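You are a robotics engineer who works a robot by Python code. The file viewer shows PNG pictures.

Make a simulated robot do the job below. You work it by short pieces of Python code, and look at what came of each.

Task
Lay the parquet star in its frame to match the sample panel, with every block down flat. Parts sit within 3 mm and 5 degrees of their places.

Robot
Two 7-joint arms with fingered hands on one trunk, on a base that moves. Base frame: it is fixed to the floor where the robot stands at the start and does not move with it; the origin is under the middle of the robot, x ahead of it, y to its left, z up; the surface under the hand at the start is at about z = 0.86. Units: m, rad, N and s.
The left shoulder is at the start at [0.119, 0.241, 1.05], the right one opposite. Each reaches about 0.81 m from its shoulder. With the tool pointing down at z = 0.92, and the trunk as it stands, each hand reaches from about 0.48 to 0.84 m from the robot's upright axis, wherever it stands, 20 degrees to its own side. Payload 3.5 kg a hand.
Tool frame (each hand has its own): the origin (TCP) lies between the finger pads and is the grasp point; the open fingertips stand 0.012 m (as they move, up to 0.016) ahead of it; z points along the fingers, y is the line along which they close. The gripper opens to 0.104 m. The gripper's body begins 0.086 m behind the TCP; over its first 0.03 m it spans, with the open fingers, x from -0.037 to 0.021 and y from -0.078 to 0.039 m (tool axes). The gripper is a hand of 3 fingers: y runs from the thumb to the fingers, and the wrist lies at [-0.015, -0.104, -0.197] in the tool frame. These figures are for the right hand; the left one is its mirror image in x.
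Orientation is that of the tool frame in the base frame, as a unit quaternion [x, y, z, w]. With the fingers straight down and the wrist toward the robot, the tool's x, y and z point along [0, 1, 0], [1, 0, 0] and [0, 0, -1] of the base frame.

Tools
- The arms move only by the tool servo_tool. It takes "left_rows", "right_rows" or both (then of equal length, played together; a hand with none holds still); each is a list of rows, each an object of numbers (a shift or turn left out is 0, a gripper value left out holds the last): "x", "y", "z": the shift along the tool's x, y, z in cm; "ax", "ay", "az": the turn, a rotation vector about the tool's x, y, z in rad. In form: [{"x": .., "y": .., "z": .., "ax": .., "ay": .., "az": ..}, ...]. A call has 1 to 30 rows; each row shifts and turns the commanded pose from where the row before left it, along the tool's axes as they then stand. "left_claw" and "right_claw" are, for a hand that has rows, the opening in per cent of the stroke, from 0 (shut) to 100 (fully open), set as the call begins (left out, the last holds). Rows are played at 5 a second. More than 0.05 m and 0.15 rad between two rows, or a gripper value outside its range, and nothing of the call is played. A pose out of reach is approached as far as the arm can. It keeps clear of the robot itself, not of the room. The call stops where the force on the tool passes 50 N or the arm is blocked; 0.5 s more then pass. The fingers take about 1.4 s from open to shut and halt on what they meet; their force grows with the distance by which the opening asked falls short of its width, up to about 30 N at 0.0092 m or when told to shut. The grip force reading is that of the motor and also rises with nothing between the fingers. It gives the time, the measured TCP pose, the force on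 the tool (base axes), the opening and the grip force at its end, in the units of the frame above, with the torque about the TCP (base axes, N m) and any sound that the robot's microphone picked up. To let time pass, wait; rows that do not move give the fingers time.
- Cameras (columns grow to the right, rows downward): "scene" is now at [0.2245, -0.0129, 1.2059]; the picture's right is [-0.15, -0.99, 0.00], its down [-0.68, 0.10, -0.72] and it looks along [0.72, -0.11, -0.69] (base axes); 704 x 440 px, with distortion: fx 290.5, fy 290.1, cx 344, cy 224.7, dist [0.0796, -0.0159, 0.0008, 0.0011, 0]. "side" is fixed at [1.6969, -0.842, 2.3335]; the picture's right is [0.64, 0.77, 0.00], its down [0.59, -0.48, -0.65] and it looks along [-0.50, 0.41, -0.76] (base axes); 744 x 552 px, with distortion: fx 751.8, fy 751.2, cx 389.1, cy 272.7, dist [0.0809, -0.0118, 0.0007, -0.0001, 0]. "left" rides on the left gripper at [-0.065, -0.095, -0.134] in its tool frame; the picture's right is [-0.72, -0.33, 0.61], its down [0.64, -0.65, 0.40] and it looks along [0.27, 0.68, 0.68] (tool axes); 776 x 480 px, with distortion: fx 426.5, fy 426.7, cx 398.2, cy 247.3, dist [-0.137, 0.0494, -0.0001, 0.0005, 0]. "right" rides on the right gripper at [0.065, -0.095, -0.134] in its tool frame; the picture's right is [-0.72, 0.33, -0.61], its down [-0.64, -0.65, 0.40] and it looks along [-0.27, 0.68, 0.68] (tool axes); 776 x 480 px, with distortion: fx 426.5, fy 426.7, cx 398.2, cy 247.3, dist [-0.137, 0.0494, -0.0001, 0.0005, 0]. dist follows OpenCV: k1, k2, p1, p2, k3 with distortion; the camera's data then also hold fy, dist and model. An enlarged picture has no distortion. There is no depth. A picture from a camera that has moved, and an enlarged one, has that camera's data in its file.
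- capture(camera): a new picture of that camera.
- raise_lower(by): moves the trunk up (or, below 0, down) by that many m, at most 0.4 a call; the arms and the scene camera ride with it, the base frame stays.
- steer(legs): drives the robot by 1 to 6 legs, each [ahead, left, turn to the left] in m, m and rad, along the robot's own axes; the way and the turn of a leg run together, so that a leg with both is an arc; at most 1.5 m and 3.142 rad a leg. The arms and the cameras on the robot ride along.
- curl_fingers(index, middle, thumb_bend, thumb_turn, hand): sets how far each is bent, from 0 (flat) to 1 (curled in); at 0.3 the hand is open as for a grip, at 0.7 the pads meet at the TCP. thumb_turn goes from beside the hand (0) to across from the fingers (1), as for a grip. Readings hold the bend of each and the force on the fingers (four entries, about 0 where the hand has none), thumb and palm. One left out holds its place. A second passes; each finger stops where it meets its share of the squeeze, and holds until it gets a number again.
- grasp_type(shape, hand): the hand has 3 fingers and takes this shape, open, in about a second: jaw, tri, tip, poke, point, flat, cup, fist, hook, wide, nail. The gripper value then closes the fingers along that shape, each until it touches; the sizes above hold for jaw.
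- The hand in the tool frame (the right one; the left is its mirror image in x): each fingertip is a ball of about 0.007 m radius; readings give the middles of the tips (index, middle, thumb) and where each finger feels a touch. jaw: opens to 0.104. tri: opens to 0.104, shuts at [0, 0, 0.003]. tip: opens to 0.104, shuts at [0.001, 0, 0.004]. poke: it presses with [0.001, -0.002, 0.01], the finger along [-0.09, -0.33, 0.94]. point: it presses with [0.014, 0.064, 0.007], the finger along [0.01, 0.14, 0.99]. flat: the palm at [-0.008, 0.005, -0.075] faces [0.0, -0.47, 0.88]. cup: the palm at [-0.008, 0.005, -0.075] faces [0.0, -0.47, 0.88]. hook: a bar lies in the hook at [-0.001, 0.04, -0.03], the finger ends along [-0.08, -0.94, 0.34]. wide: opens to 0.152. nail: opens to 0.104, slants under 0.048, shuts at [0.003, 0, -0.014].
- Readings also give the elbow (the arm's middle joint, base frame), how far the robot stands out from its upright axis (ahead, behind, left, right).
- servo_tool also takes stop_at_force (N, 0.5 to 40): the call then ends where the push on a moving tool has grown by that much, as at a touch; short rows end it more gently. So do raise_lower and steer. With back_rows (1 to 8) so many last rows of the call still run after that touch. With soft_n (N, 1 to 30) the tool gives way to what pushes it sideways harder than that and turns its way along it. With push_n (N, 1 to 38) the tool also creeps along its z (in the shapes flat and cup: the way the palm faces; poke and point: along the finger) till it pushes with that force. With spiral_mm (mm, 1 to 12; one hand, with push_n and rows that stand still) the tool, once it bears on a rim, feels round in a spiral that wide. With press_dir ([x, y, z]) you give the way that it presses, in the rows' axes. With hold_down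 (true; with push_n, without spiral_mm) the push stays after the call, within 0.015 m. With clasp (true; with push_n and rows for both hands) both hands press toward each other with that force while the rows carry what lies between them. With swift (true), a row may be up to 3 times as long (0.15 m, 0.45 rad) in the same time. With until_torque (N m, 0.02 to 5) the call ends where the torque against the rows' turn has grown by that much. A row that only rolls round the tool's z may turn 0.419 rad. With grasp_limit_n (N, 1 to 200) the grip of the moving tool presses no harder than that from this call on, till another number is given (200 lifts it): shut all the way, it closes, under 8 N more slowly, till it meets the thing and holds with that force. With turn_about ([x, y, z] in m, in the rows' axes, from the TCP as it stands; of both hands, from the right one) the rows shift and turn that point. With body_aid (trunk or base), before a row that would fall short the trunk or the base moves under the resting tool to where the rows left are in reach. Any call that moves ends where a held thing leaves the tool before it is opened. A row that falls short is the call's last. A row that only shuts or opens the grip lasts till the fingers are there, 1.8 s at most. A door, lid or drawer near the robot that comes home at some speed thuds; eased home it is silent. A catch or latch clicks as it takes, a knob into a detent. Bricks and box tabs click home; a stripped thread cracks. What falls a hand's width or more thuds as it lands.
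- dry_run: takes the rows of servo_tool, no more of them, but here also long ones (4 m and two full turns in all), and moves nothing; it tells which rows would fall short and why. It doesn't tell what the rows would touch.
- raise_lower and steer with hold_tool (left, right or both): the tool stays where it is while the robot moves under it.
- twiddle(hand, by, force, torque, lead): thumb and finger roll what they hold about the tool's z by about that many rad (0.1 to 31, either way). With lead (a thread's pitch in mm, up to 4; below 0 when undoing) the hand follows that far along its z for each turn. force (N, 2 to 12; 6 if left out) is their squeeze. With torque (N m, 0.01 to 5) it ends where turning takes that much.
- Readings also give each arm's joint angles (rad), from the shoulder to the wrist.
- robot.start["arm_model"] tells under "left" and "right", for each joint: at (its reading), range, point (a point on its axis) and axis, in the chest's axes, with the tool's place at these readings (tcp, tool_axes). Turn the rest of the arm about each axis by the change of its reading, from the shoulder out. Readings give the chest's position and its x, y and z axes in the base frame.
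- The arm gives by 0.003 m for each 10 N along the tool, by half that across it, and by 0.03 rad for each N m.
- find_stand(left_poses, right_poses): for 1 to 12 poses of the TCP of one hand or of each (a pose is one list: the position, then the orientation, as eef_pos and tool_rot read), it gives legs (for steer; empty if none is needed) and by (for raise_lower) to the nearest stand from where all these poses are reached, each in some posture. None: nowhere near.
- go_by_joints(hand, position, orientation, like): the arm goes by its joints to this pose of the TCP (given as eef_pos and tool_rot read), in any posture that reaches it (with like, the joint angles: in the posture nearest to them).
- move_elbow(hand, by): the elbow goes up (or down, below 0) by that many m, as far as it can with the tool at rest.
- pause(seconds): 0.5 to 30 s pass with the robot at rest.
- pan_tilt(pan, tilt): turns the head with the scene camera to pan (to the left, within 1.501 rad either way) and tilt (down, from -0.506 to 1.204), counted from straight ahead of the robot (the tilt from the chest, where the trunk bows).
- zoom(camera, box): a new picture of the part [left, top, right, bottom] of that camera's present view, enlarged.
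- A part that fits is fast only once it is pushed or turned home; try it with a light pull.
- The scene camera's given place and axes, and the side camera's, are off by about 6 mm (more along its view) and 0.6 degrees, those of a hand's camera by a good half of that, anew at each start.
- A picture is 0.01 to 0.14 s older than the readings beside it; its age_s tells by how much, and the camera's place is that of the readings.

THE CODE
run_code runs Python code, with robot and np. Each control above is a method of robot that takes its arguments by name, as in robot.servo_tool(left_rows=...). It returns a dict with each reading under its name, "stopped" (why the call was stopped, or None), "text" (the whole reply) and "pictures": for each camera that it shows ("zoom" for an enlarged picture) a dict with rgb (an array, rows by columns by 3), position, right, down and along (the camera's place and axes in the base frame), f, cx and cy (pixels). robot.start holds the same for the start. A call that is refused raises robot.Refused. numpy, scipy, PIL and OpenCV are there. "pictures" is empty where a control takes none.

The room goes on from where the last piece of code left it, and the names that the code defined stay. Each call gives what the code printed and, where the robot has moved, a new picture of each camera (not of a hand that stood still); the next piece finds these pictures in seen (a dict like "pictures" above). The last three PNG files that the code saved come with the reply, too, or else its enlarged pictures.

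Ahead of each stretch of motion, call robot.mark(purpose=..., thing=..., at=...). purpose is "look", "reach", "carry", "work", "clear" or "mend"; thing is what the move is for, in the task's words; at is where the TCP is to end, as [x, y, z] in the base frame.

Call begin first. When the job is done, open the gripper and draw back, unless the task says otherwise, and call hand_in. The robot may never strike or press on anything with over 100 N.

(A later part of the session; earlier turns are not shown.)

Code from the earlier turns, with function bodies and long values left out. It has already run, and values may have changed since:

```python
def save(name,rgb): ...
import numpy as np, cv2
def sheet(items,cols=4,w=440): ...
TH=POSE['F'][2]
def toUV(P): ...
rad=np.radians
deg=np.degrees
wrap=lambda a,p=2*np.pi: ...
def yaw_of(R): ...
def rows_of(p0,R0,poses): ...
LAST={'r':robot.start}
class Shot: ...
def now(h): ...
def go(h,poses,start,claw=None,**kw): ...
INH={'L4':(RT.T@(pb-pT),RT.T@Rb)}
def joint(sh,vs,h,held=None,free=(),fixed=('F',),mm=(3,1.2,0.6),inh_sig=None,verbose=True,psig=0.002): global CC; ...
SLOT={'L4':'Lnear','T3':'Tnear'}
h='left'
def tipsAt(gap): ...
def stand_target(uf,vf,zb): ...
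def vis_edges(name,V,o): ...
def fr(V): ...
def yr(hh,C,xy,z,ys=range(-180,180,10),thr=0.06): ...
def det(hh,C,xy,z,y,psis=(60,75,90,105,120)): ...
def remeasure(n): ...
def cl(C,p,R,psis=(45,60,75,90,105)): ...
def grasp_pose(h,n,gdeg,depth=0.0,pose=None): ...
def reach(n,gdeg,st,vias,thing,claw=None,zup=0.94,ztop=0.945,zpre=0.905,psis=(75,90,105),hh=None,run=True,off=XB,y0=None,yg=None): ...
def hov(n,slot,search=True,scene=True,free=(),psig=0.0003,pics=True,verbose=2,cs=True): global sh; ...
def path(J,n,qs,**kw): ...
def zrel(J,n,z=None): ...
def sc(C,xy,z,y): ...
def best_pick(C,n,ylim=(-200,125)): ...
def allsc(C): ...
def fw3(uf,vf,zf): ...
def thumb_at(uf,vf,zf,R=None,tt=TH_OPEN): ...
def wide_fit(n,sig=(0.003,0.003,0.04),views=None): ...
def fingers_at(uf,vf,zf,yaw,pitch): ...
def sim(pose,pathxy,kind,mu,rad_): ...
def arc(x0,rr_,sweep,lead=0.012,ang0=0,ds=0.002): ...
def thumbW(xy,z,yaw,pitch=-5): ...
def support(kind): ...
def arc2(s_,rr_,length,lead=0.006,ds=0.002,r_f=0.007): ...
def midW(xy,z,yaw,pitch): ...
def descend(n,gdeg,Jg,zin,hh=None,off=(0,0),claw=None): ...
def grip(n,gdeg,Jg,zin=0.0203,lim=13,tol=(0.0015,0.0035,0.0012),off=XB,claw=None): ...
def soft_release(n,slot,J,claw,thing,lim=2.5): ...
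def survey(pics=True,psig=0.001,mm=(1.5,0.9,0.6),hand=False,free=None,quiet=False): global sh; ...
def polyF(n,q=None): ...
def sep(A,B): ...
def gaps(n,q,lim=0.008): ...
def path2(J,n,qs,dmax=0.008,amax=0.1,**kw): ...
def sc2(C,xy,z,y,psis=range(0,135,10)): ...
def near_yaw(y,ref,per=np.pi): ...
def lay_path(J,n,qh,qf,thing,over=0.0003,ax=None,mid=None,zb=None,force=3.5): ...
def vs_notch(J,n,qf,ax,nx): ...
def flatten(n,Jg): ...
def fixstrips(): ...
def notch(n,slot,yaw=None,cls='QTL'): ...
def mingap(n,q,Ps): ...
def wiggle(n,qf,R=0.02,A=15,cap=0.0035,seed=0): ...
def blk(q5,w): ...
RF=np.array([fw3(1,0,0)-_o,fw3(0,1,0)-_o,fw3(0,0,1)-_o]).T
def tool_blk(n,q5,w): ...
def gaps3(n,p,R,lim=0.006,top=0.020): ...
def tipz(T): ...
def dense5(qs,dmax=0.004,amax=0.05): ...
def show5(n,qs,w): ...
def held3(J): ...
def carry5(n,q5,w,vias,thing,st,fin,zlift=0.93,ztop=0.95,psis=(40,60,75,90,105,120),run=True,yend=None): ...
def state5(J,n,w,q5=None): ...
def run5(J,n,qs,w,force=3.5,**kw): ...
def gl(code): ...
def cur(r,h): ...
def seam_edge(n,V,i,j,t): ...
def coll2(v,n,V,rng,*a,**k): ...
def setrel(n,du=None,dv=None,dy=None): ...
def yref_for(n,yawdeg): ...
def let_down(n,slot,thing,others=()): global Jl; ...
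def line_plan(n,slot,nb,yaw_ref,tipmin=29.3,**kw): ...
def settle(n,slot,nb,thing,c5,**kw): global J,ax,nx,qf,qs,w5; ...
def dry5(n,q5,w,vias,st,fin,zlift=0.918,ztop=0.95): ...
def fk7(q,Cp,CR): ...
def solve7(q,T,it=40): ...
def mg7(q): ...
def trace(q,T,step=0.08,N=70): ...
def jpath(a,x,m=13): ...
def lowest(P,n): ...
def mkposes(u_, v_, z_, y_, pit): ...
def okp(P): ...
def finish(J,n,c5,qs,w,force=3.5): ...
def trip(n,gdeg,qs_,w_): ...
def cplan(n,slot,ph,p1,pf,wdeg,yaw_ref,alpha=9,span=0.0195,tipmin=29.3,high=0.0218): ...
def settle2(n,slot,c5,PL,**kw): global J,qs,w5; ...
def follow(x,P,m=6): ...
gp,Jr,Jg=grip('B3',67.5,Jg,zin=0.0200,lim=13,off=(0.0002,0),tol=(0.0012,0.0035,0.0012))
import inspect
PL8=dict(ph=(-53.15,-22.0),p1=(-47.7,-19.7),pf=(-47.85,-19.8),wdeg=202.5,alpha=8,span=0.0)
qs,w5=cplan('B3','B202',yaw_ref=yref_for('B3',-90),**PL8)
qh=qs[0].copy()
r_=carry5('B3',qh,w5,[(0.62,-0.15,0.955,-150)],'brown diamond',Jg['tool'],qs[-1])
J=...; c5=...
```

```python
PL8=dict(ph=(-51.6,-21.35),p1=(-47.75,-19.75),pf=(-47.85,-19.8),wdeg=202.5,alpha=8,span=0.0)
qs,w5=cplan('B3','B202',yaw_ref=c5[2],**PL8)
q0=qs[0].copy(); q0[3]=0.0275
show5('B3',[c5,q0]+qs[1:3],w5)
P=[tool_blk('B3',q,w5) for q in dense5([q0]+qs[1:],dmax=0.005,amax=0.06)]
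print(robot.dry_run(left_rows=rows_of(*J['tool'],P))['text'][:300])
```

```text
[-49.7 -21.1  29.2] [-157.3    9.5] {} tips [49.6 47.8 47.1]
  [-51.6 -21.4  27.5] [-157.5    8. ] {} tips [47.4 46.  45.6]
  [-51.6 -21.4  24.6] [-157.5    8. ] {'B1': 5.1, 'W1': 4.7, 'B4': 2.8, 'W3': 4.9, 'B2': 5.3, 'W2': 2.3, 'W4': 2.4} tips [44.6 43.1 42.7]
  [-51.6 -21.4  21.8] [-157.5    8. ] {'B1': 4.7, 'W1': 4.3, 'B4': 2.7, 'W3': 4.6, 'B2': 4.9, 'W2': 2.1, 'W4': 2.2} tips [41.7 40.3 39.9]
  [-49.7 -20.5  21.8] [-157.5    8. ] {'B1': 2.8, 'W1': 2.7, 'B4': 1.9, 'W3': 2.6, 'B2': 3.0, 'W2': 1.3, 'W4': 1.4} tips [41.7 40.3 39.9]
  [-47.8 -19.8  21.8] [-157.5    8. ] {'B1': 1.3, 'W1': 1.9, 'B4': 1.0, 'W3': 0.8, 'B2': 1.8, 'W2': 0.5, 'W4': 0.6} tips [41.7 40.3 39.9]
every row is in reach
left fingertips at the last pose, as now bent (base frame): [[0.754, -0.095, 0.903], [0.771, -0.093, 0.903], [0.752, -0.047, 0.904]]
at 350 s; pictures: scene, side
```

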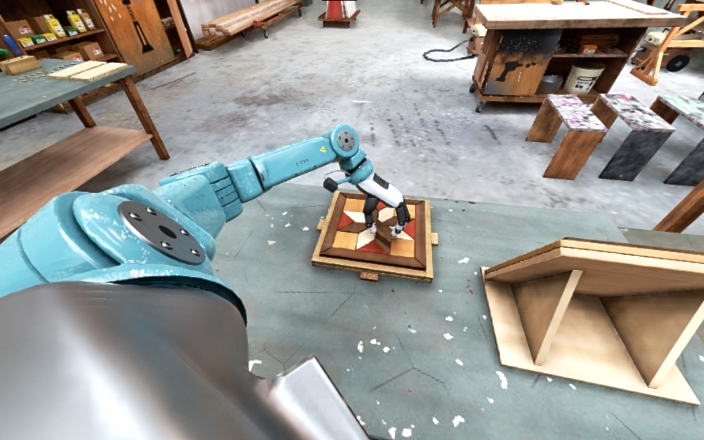

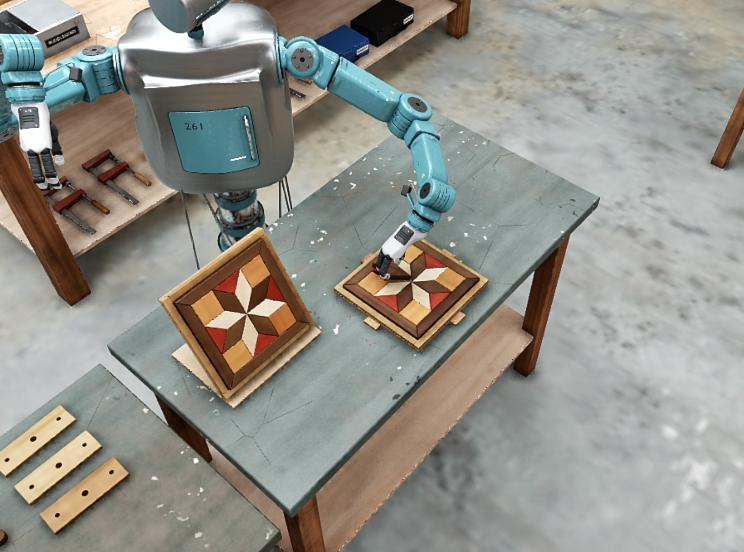

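```python
rr=run5(J,'B3',[q0]+qs[1:3],w5)
J=hov('B3','B202',search=False,verbose=1); c5=state5(J,'B3',w5,qs[2]); print(gaps('B3',c5[:3],0.005))
```

```text
t 350.8 stop None | uvz [ 0.7378 -0.1939  0.9168] yaw -90.19 tilt [-2.59 -6.24] F [-1.2, 0.4, -0.9] gap 0.0348 grip 13.2 elb [0.553 0.091 1.123] psi 110 chest z 1.2543
   err uvz mm [ 0.2  -0.57  0.68] deg [-0.12 -0.13  0.02] tips [[-0.0061, 0.0223, 0.0037], [0.0104, 0.024, 0.0034], [0.0009, -0.0259, 0.0027]] ff [8.0, 4.0, 0.1, 0.0, 11.9, 0.0]
  cam left [ 0.7 -0.1  0.3 -3.2 -1.2  2.8];  cam scene [ 0.4  1.1  1.   1.2 -1.6  0.7];  cam side [-0.   0.1 -0.2 -0.   0.  -0. ];
   F {'side': (143, 0.1), 'left': (15, 0.05), 'scene': (57, 0.1)}
   B3 {'side': (40, 0.11), 'left': (34, 0.12), 'scene': (30, 0.09)}
   in-hand change [ 0.08 -0.29 -0.  ] [-0.28 -0.29  0.01]
   held vs slot: du,dv mm [0.45 0.  ] dyaw 0.02 bottom over floor mm [29.  22.  14.7 21.8] tilt [7.34 3.34] inh [ 5.5 -0.1 21.5]
   tool uvz [ 0.7378 -0.1936  0.9161] yaw -90.17
   xc [ 1.7  0.9 -0.9 -0.2 -7.9 -3.3] reading [ 0.7378 -0.1939  0.9168]
   held [-47.4 -19.8  21.9] yaw -157.48 alpha 8.09 side tilt -0.28 gaps3 {'B1': 1.1, 'W1': 1.6, 'B4': 0.8, 'W3': 0.8, 'B2': 1.8, 'W2': 0.6, 'W4': 0.4} tips [41.8 40.4 39.9]
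   vs plan: uphill -0.35 side 0.20 z 0.05 yaw 0.02
{'L4': 1.8, 'T3': 1.9, 'Q4': 0.8, 'B1': 1.1, 'W1': 1.7, 'B4': 0.8, 'W3': 0.9, 'B2': 1.9, 'W2': 0.4, 'W4': 0.4}
at 351 s; pictures: scene, left, side, o1.png
```

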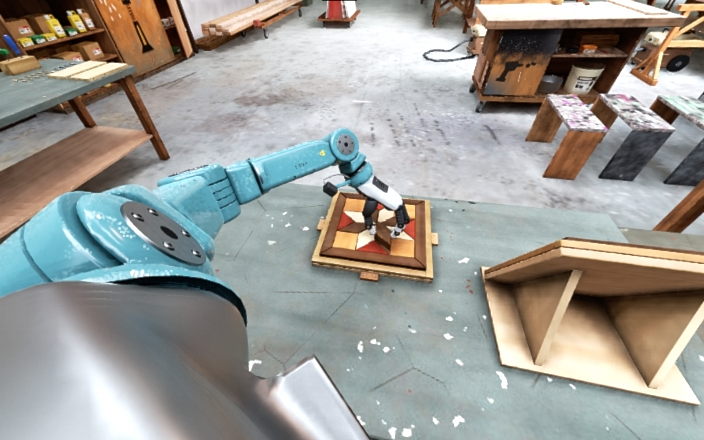

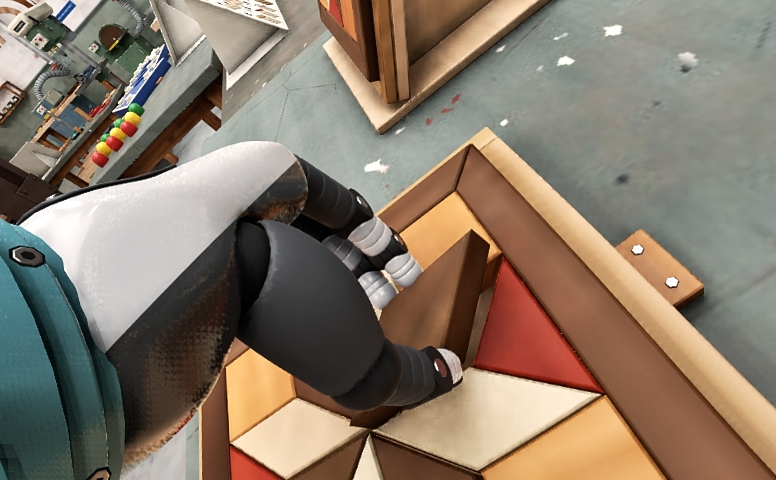

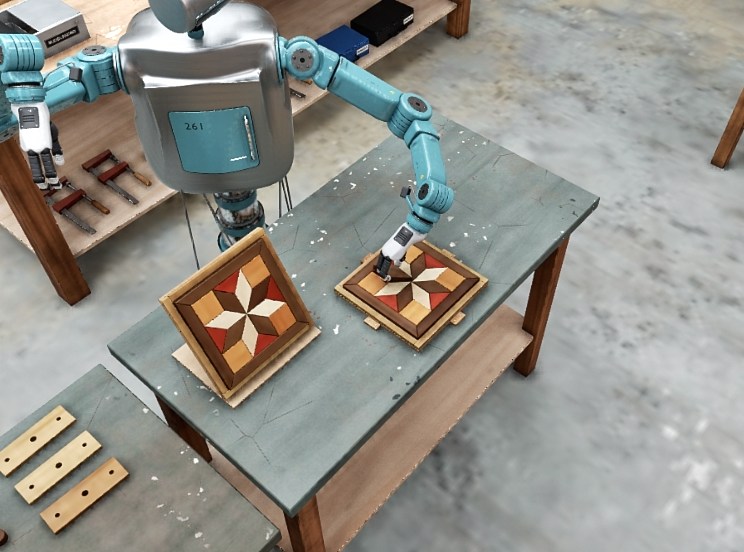

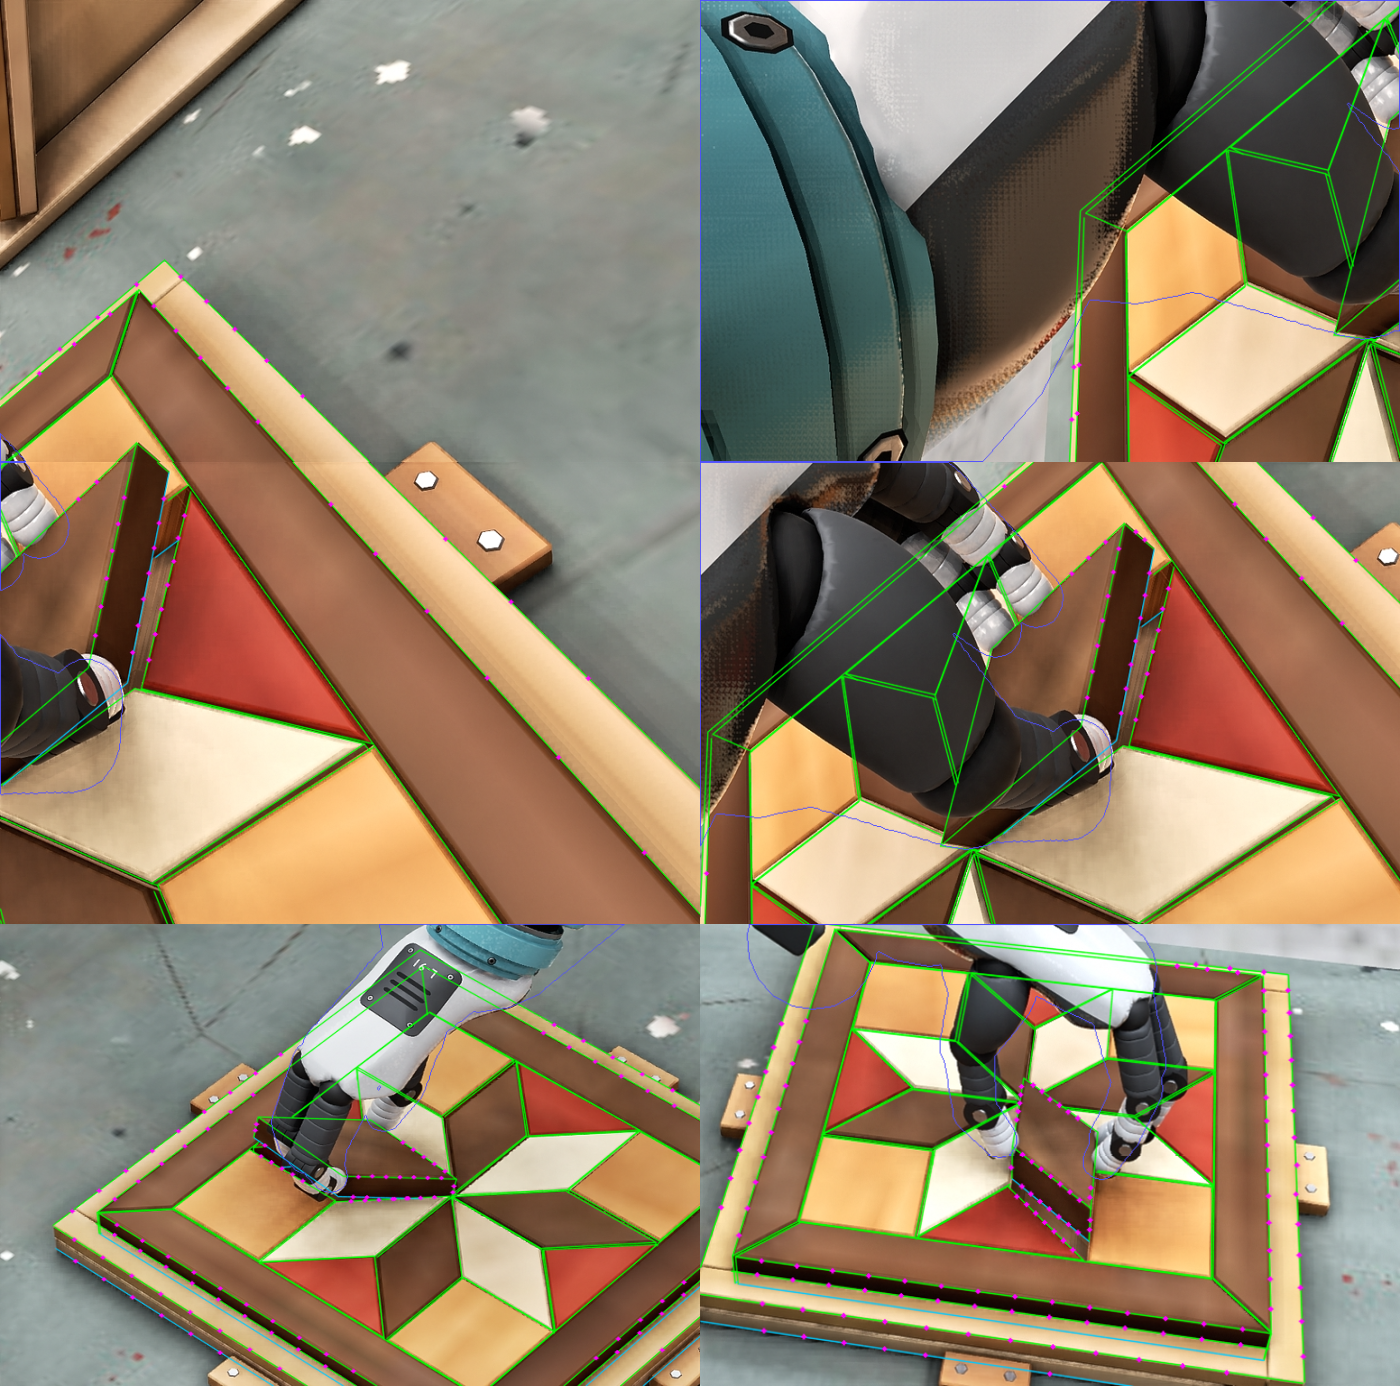

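```python
PL8=dict(ph=(-51.6,-21.35),p1=(-47.55,-19.75),pf=(-47.7,-19.75),wdeg=202.5,alpha=8,span=0.0)
ok,c5=settle2('B3','B202',c5,PL8); print('ok',ok, gaps('B3',c5[:3],0.005))
if ok: let_down('B3','B202','brown diamond')
```

```text
t 352.7 stop None | uvz [ 0.734  -0.1952  0.9082] yaw -90.60 tilt [0.89 0.83] F [2.1, 0.3, 1.3] gap 0.0344 grip 13.5 elb [0.549 0.102 1.124] psi 108 chest z 1.2542
   err uvz mm [-0.67 -0.35  2.14] deg [-0.12  0.48 -0.28] tips [[-0.0046, 0.0239, 0.0046], [0.0104, 0.024, 0.0034], [0.0009, -0.0259, 0.0027]] ff [8.4, 4.1, 0.1, 0.0, 12.3, 0.0]
  cam left [-0.2  0.4  0.9 -0.2 -1.3  3.1];  cam scene [ 0.6  0.9  0.8  1.  -1.8  0.4];  cam side [-0.   0.1 -0.2  0.   0.  -0. ];
   F {'side': (143, 0.09), 'left': (18, 0.34), 'scene': (63, 0.15)}
   B3 {'side': (28, 0.22), 'left': (22, 0.21), 'scene': (21, 0.16)}
   in-hand change [-1.57 -0.12  0.5 ] [ 0.59 -4.39 -0.79]
   held vs slot: du,dv mm [-1.27 -0.72] dyaw 0.60 bottom over floor mm [17.1 12.6  9.8 14.3] tilt [ 4.68 -0.56] inh [ 4.  -0.2 22. ]
   tool uvz [ 0.7349 -0.1957  0.9077] yaw -90.68
   xc [ 0.5  0.7 -0.8 -0.  -5.6 -3.5] reading [ 0.734  -0.1952  0.9082]
   held [-49.1 -20.5  13.5] yaw -156.90 alpha 4.11 side tilt 2.31 gaps3 {'L4': 0.4, 'T3': 1.5, 'Q4': -0.3, 'B1': 1.9, 'W1': 2.3, 'B4': 1.4, 'W3': 1.8, 'B2': 2.4, 'W2': 1.1, 'W4': 0.7} tips [30.4 31.8 33.2]
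   vs plan: uphill 1.57 side 0.19 z 1.12 yaw 0.60
ok True {'L4': 0.3, 'T3': 1.5, 'Q4': -0.3, 'B1': 2.6, 'W1': 2.9, 'B4': 2.0, 'W3': 2.5, 'B2': 2.6, 'W2': 1.0, 'W4': 1.2}
  released t 354.1 None gap 0.0504 F [0.1, 0.5, 0.0] ff [0.0, 0.0, 0.0, 0.0, 0.1, 0.0]
   wide fit [0.5 1.7] -0.2 score 33.2
  cam left [-2.2  0.3  0.5  3.7  1.6 -4. ];  cam side [-0.   0.  -0.1 -0.   0.   0. ];
   F {'side': (100, 0.09), 'left': (22, 0.08)}
L4 Lnear du,dv [-0.79 -0.85] dyaw 0.25
T3 Tnear du,dv [-0.58  1.01] dyaw 0.42
L2 Lleft du,dv [-0.74  0.11] dyaw 0.03
L3 Lright du,dv [0.04 0.02] dyaw 0.06
T4 Tfar du,dv [ 0.4 -0.5] dyaw -0.02
Q4 Q225 du,dv [-0.56 -0.14] dyaw 0.16
Q3 Q135 du,dv [-0.73  0.17] dyaw -0.20
L1 Lfar du,dv [-0.14  0.95] dyaw 0.27
T2 Tleft du,dv [0.44 0.45] dyaw 0.56
T1 Tright du,dv [-0.6  -0.27] dyaw 0.29
Q2 Q315 du,dv [ 0.48 -0.17] dyaw 0.14
Q1 Q45 du,dv [-0.46  0.29] dyaw 0.38
B1 B292 du,dv [ 0.2 -0.4] dyaw 0.20
W1 W337 du,dv [ 0.5  -0.62] dyaw 0.30
B4 B22 du,dv [-0.47 -0.82] dyaw 0.31
W3 W67 du,dv [-0.16 -0.13] dyaw 0.07
B2 B112 du,dv [-0.2  0.9] dyaw -0.26
W2 W157 du,dv [ 0.19 -0.14] dyaw 0.39
W4 W247 du,dv [-0.37 -0.68] dyaw 0.14
B3 B202 du,dv [-0.75  0.97] dyaw 0.42
at 354 s; pictures: scene, left, side, o1.png
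```

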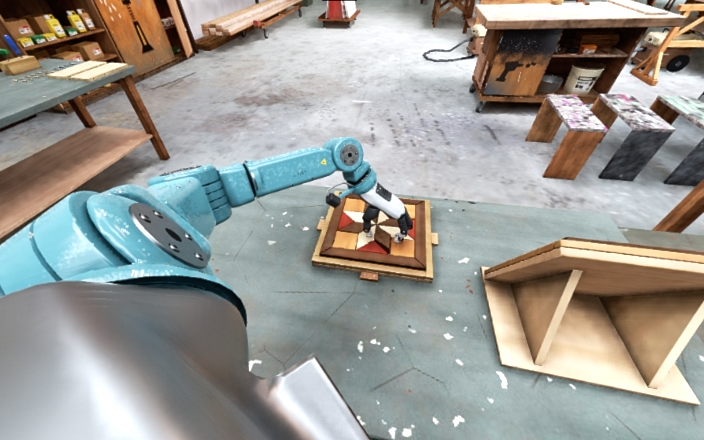

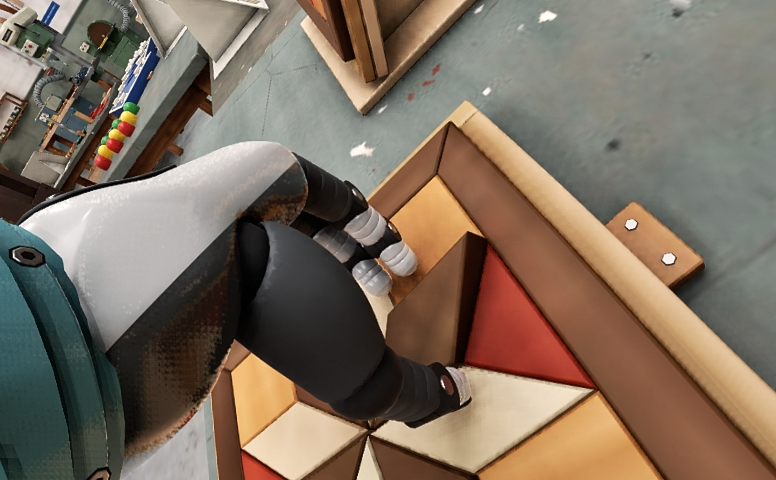

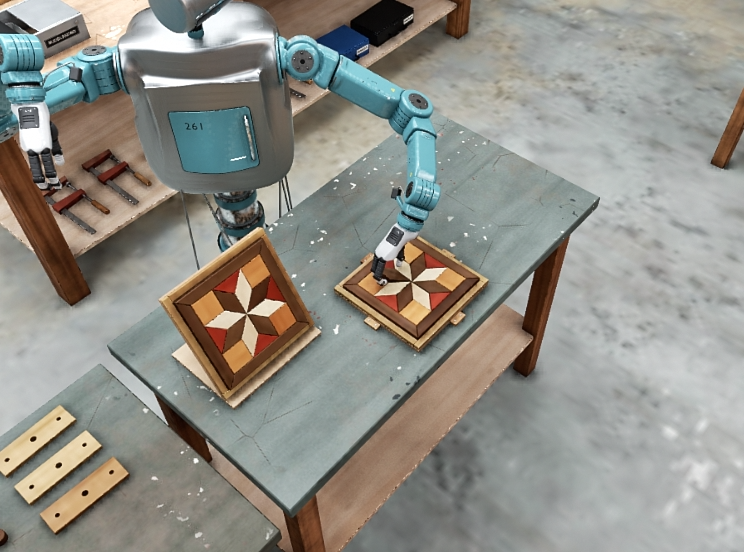

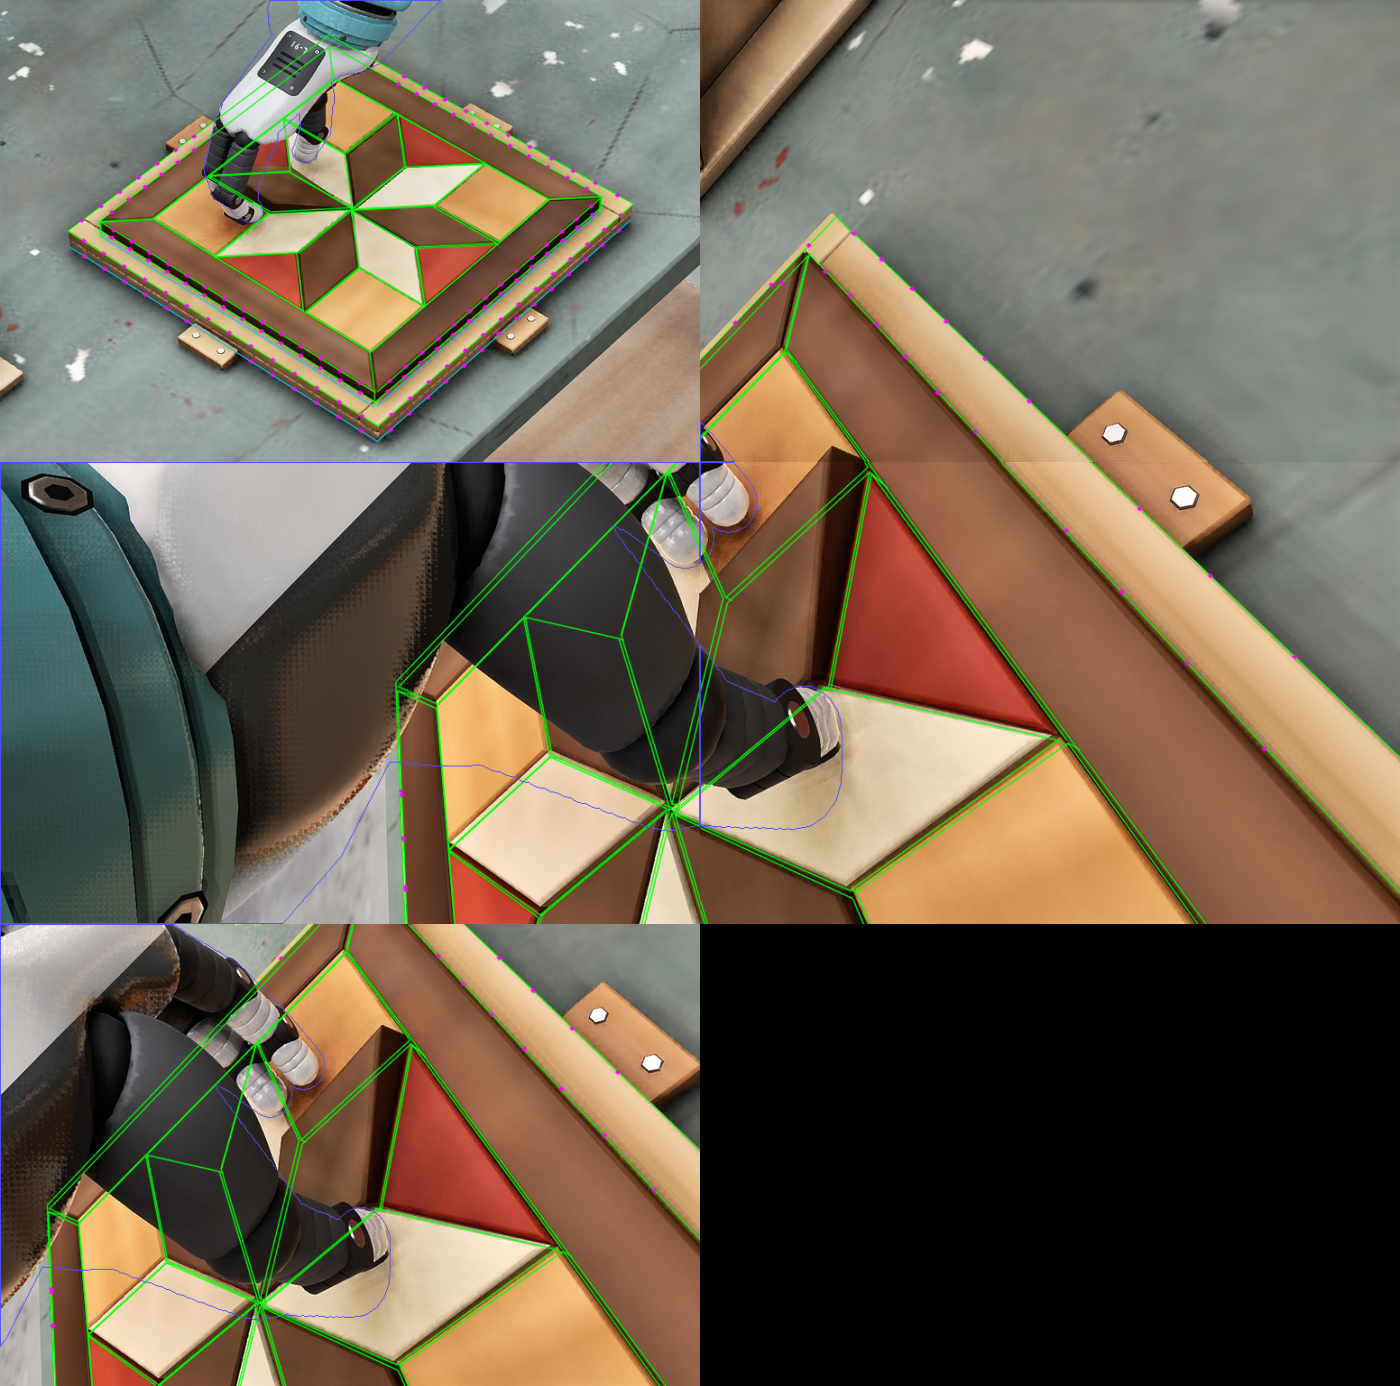

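```python
sh=Shot(LAST['r'],[h])
Q=np.array([fw3(x,y,z) for x in (-0.115,0.01) for y in (-0.06,0.02) for z in (0.0,0.04)])
Qt=np.array([fw3(x,y,z) for x in (-0.11,-0.06) for y in (-0.05,-0.01) for z in (0.015,0.04)])
vv=[sh.on('left',Qt,margin=1.0),sh.on('left',Q,margin=1.0),sh.on('side',Q,margin=1.0),sh.on('scene',Q,margin=1.0)]
save('o1.png',sheet([v['rgb'] for v in vv],2,800))
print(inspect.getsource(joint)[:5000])
```

```text
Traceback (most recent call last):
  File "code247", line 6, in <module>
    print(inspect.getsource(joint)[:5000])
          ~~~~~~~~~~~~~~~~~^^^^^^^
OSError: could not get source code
at 354 s; pictures: o1.png
```

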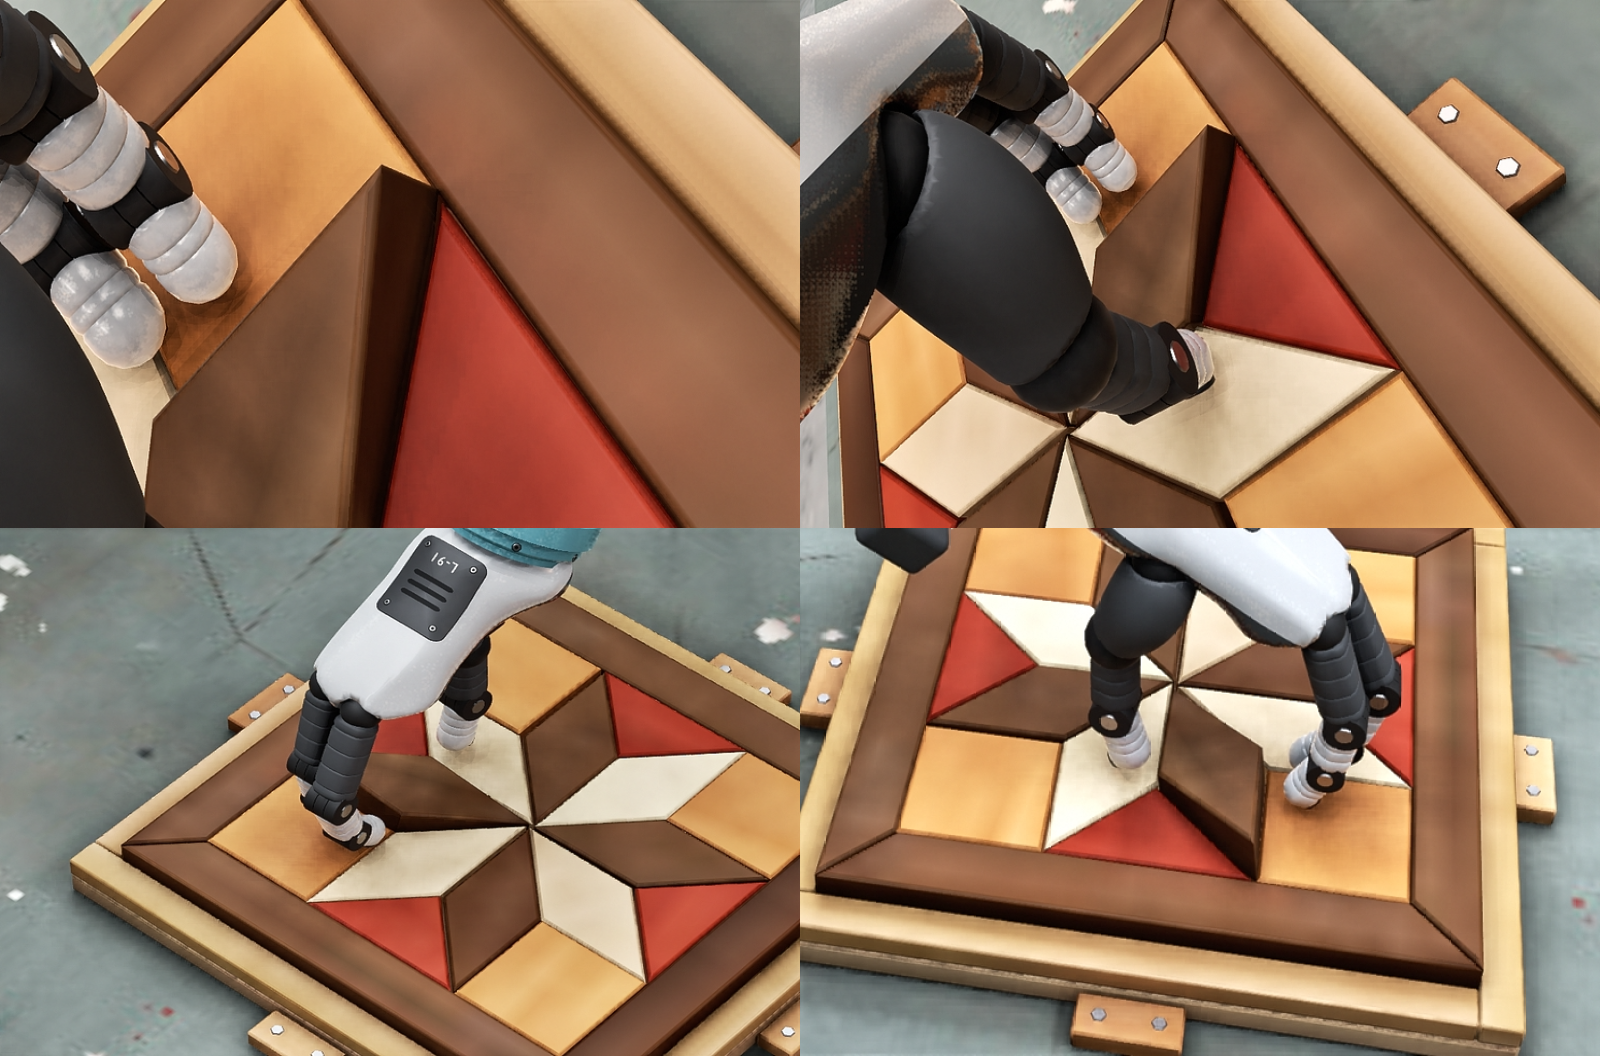

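```python
def set_inh_from(n,q5,w,tool):
    p,R=blk(q5,w); pw=fw3(*p); Rw=RF@R; pT,RT=tool
    INH[n]=(RT.T@(pw-pT),RT.T@Rw)
sh=Shot(LAST['r'],[h])
print(sh.tools[h][0], toUV(sh.tools[h][0]))
SLOT_B3=SLOT.pop('B3',None); print(SLOT_B3)
qg=np.r_[-0.0488,-0.0203,c5[2],0.0095,rad(10.5)]
set_inh_from('B3',qg,w5,sh.tools[h])
for k in range(3):
    J=hov('B3','B202',search=(k==0),verbose=1); cj=state5(J,'B3',w5)
```

```text
[ 0.7558 -0.0719  0.9079] [[ 0.7337 -0.1952  0.9079]]
B202
   coarse [-2.8 -1.6 -0.1] [-0.8  1.9 -1. ] score 12.8
  cam left [-0.   0.2  1.  -0.9 -2.1  2.7];  cam scene [ 2.3  1.7  0.6  2.1 -4.1  0.6];  cam side [-0.   0.1 -0.3  0.   0.   0.2];
   F {'side': (143, 0.09), 'left': (18, 0.29), 'scene': (61, 0.11)}
   B3 {'side': (29, 0.1), 'left': (29, 0.05), 'scene': (29, 0.1)}
   in-hand change [-0.16  1.52  0.61] [-4.41  0.4   0.27]
   held vs slot: du,dv mm [-2.24 -1.17] dyaw 0.21 bottom over floor mm [17.9 10.8 -0.4  6.7] tilt [7.25 9.21] inh [ 3.2  0.3 26.4]
   tool uvz [ 0.7346 -0.1958  0.9074] yaw -90.67
   xc [ 0.3  0.5 -0.1 -0.7 -4.6 -3.3] reading [ 0.7337 -0.1952  0.9079]
   held [-50.  -21.    8.7] yaw -157.29 alpha 10.28 side tilt -5.75 gaps3 {'L4': 0.3, 'T3': 0.8, 'Q4': -0.2, 'B1': 4.2, 'W1': 3.9, 'B4': 2.4, 'W3': 4.1, 'B2': 4.5, 'W2': -0.3, 'W4': 1.6} tips [30.5 30.  32.7]
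  cam left [-0.7  0.3  0.5 -1.4  0.3  1.9];  cam scene [ 2.1  1.7  0.6  2.1 -3.8  0.4];  cam side [-0.   0.1 -0.2  0.   0.   0.1];
   F {'side': (143, 0.09), 'left': (18, 0.21), 'scene': (57, 0.07)}
   B3 {'side': (30, 0.08), 'left': (29, 0.04), 'scene': (27, 0.15)}
   in-hand change [0.09 0.44 0.42] [-0.28  0.12 -0.05]
   held vs slot: du,dv mm [-2.15 -1.2 ] dyaw 0.22 bottom over floor mm [17.9 10.8 -0.5  6.6] tilt [7.23 9.4 ] inh [ 3.3  0.8 26.9]
   tool uvz [ 0.7346 -0.1954  0.9078] yaw -90.68
   xc [ 0.4  0.5 -0.2 -0.5 -4.9 -2.8] reading [ 0.7337 -0.1952  0.9079]
   held [-50.  -21.    8.7] yaw -157.28 alpha 10.33 side tilt -5.93 gaps3 {'L4': 0.4, 'T3': 0.9, 'Q4': -0.2, 'B1': 4.1, 'W1': 3.8, 'B4': 2.4, 'W3': 4.0, 'B2': 4.4, 'W2': -0.3, 'W4': 1.5} tips [30.9 30.4 33.2]
  cam left [-1.   0.3  0.2 -1.6  1.6  1.4];  cam scene [ 2.1  1.7  0.6  2.1 -3.8  0.4];  cam side [-0.   0.1 -0.3  0.   0.   0.2];
   F {'side': (144, 0.09), 'left': (18, 0.17), 'scene': (57, 0.07)}
   B3 {'side': (30, 0.07), 'left': (29, 0.06), 'scene': (27, 0.16)}
   in-hand change [0.07 0.25 0.24] [-0.12  0.08 -0.03]
   held vs slot: du,dv mm [-2.09 -1.2 ] dyaw 0.23 bottom over floor mm [17.9 10.8 -0.5  6.5] tilt [7.21 9.48] inh [ 3.4  1.  27.1]
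   tool uvz [ 0.7347 -0.1952  0.908 ] yaw -90.68
   xc [ 0.3  0.8 -0.5  1.2 -4.5 -4.2] reading [ 0.7337 -0.1952  0.9079]
   held [-49.9 -21.    8.7] yaw -157.27 alpha 10.35 side tilt -6.01 gaps3 {'L4': 0.5, 'T3': 0.9, 'Q4': -0.2, 'B1': 4.1, 'W1': 3.8, 'B4': 2.3, 'W3': 3.9, 'B2': 4.4, 'W2': -0.3, 'W4': 1.4} tips [31.1 30.6 33.5]
at 354 s; pictures: o1.png
```

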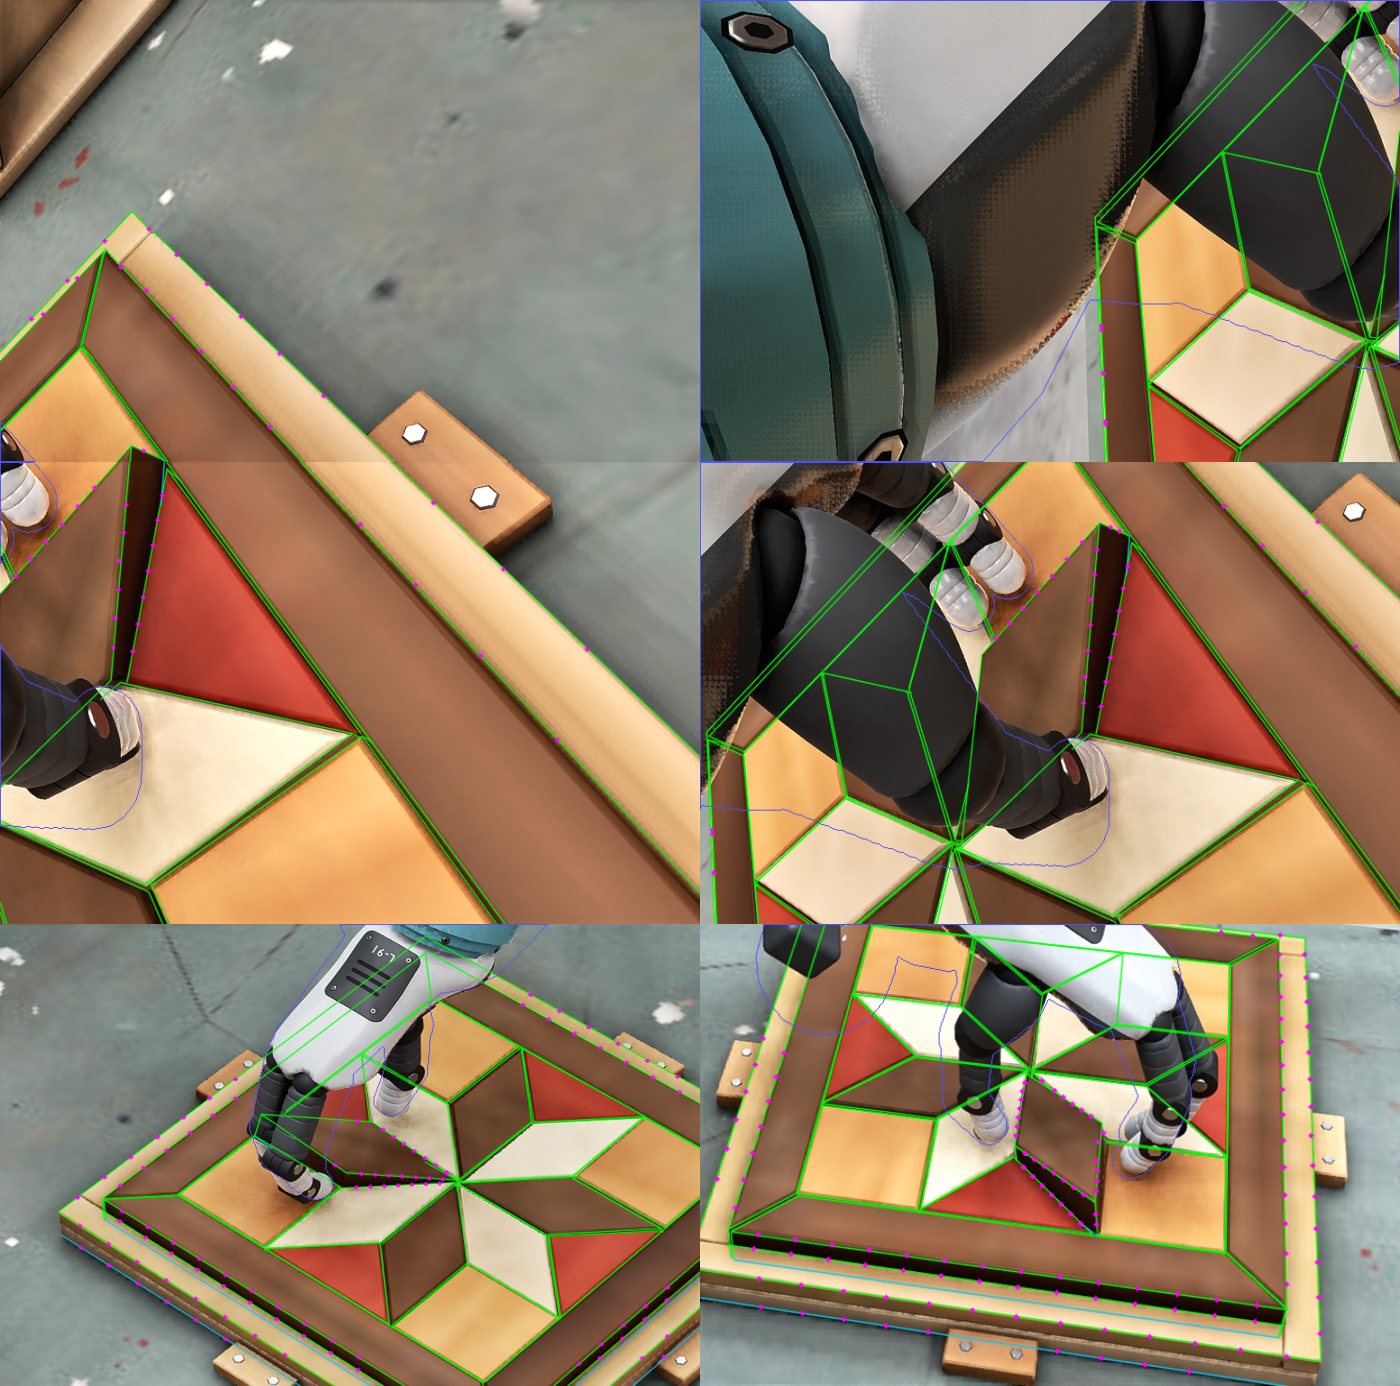

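```python
rr=LAST['r']; pT,RT=J['tool']
def tipsF(tool,rr=None):
    rr=LAST['r'] if rr is None else rr
    T=np.array(rr[h+'_fingertips']); return ((tool[0]+T@tool[1].T)-fw3(0,0,0))@RF*1000
print(tipsF(J['tool']).round(1))
pB,RB=held3(J); top=(np.c_[polyF('B3',(0,0,0)),np.full(4,0.02)]@RB.T+pB)*1000; print('top',top.round(1))
nrm=RB[:,2]
t0=tipsF(J['tool'])[0]
tgt=np.array([-73.5,-30.0]); d=tgt-t0[:2]; print(d)
ztouch=top[0,2]-(nrm[0]*(tgt[0]-top[0,0])+nrm[1]*(tgt[1]-top[0,1]))/nrm[2]+7/nrm[2]; print('touch z',ztouch)
offs=[(0.04,-0.02,4),(0.15,0.05,9.5),(0.38,0.27,13.5),(0.68,0.60,15.0),(0.92,0.89,14.5),(1,1,12.8)]
Pa=[(pT+RF@np.r_[a*d[0],b*d[1],c]/1000,RT) for a,b,c in offs]
zs=np.linspace(t0[2]+12.8,28.0,7)[1:]
Pb=[(pT+RF@np.r_[d[0]-0.4*k/5,d[1]-1.3*k/5,z-t0[2]]/1000,RT) for k,z in enumerate(zs)]
from scipy.spatial import ConvexHull
V8=np.r_[top,(np.c_[polyF('B3',(0,0,0)),np.zeros(4)]@RB.T+pB)*1000]; E=ConvexHull(V8).equations
for P in Pa+Pb:
    T=tipsF(P); print(T[0].round(1),T[1].round(1),T[2].round(1),'clear',((T@E[:,:3].T+E[:,3]).max(1)-7).round(1))
print(robot.dry_run(left_rows=rows_of(pT,RT,Pa+Pb))['text'][:200])
```

```text
[[-60.3 -52.3  31.1]
 [-42.9 -54.1  30.6]
 [-53.4  13.3  33.5]]
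top [[-93.5 -37.   37.5]
 [-38.9 -36.9  30.4]
 [ -1.2   1.7  19. ]
 [-55.8   1.5  26.1]]
[-13.1723  22.2834]
touch z 40.838715606700084
[-60.9 -52.7  35.1] [-43.5 -54.5  34.6] [-53.9  12.9  37.5] clear [ 8.9 11.   6.2]
[-62.3 -51.2  40.6] [-44.9 -53.   40.1] [-55.4  14.4  43. ] clear [ 8.2 10.3 11.7]
[-65.3 -46.3  44.6] [-47.9 -48.1  44.1] [-58.4  19.3  47. ] clear [ 4.   6.1 16. ]
[-69.3 -38.9  46.1] [-51.9 -40.7  45.6] [-62.4  26.7  48.5] clear [ 4.2  5.6 18.2]
[-72.4 -32.5  45.6] [-55.1 -34.3  45.1] [-65.5  33.1  48. ] clear [ 4.4  5.7 21.4]
[-73.5 -30.   43.9] [-56.1 -31.8  43.4] [-66.6  35.6  46.3] clear [ 3.   4.4 23.9]
[-73.5 -30.   41.3] [-56.1 -31.8  40.7] [-66.6  35.6  43.6] clear [ 0.4  1.8 24. ]
[-73.6 -30.3  38.6] [-56.2 -32.1  38.1] [-66.7  35.3  41. ] clear [-2.2 -0.9 24.2]
[-73.7 -30.5  36. ] [-56.3 -32.3  35.4] [-66.7  35.1  38.3] clear [-4.9 -3.5 24.4]
[-73.7 -30.8  33.3] [-56.4 -32.6  32.8] [-66.8  34.8  35.6] clear [-7.5 -6.2 24.5]
[-73.8 -31.   30.7] [-56.4 -32.9  30.1] [-66.9  34.5  33. ] clear [-10.2  -8.8  24.7]
[-73.9 -31.3  28. ] [-56.5 -33.1  27.5] [-67.   34.3  30.3] clear [-12.8 -11.5  24.9]
every row is in reach
left fingertips at the last pose, as now bent (base frame): [[0.739, -0.086, 0.9], [0.755, -0.084, 0.9], [0.734, -0.02, 0.902]]
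at 354 s; pictures: scene, side
```

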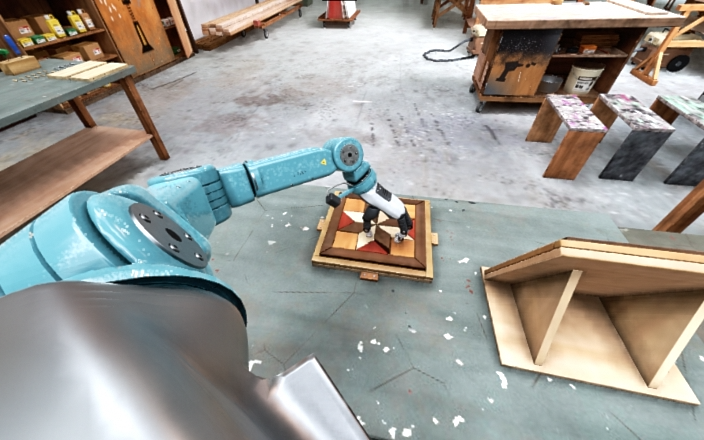

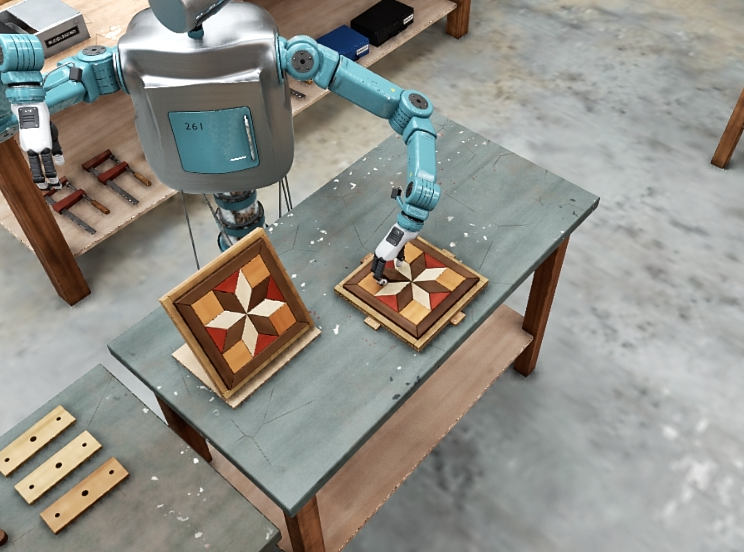

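```python
robot.mark(purpose='mend',thing='brown diamond',at=[float(x) for x in Pb[-1][0]])
rr=go(h,Pa+Pb,(pT,RT),stop_at_force=7)
print(rr['text'][-600:])
sh=Shot(LAST['r'],[h])
vv=[sh.on('left',Qt,margin=1.0),sh.on('left',Q,margin=1.0),sh.on('side',Q,margin=1.0),sh.on('scene',Q,margin=1.0)]
save('o1.png',sheet([v['rgb'] for v in vv],2,800)); print(tipsF(sh.tools[h]).round(1))
```

```text
t 357.1 stop None | uvz [ 0.7194 -0.1746  0.904 ] yaw -90.64 tilt [0.88 0.98] F [-0.3, 0.0, 0.7] gap 0.0507 grip 0.0 elb [0.538 0.126 1.136] psi 102 chest z 1.2542
   err uvz mm [-1.66 -0.39 -0.92] deg [-0.19 -0.08  0.04] tips [[-0.0063, 0.032, 0.0039], [0.0111, 0.0336, 0.0047], [-0.0002, -0.0337, 0.0029]] ff [0.5, 1.0, 0.0, 0.0, 0.1, 0.0]
ces: [0.0, 0.0, 0.0, 0.0, 0.0, 0.0]
right_fingertips: [[0.0053, 0.0345, 0.0041], [-0.0108, 0.0346, 0.0039], [0.0, -0.0365, 0.0033]]
right_joint angles: [1.831, 0.684, -0.812, 1.634, 1.199, -2.009, 0.73]
right_elbow: [0.1668, -0.668, 1.3122]
left joints allow a turn about the tool's z of: [5.585, -0.349]
trunk travel left (down, up): [-0.348, 0.406]
robot x, y, heading: [0.1405, -0.1615, -0.564]
stands out: [0.568, 0.24, 0.58, 0.493]
chest position: [0.1664, -0.1767, 1.2542]
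chest axes: [[0.8406, -0.5338, -0.0921], [0.5361, 0.8442, 0.0], [0.0778, -0.0494, 0.9957]]
head pan, tilt: [0.922, 0.757]
[[-75.5 -31.7  27.2]
 [-58.1 -33.5  26.7]
 [-68.7  33.9  29.3]]
at 357 s; pictures: scene, left, side, o1.png
```

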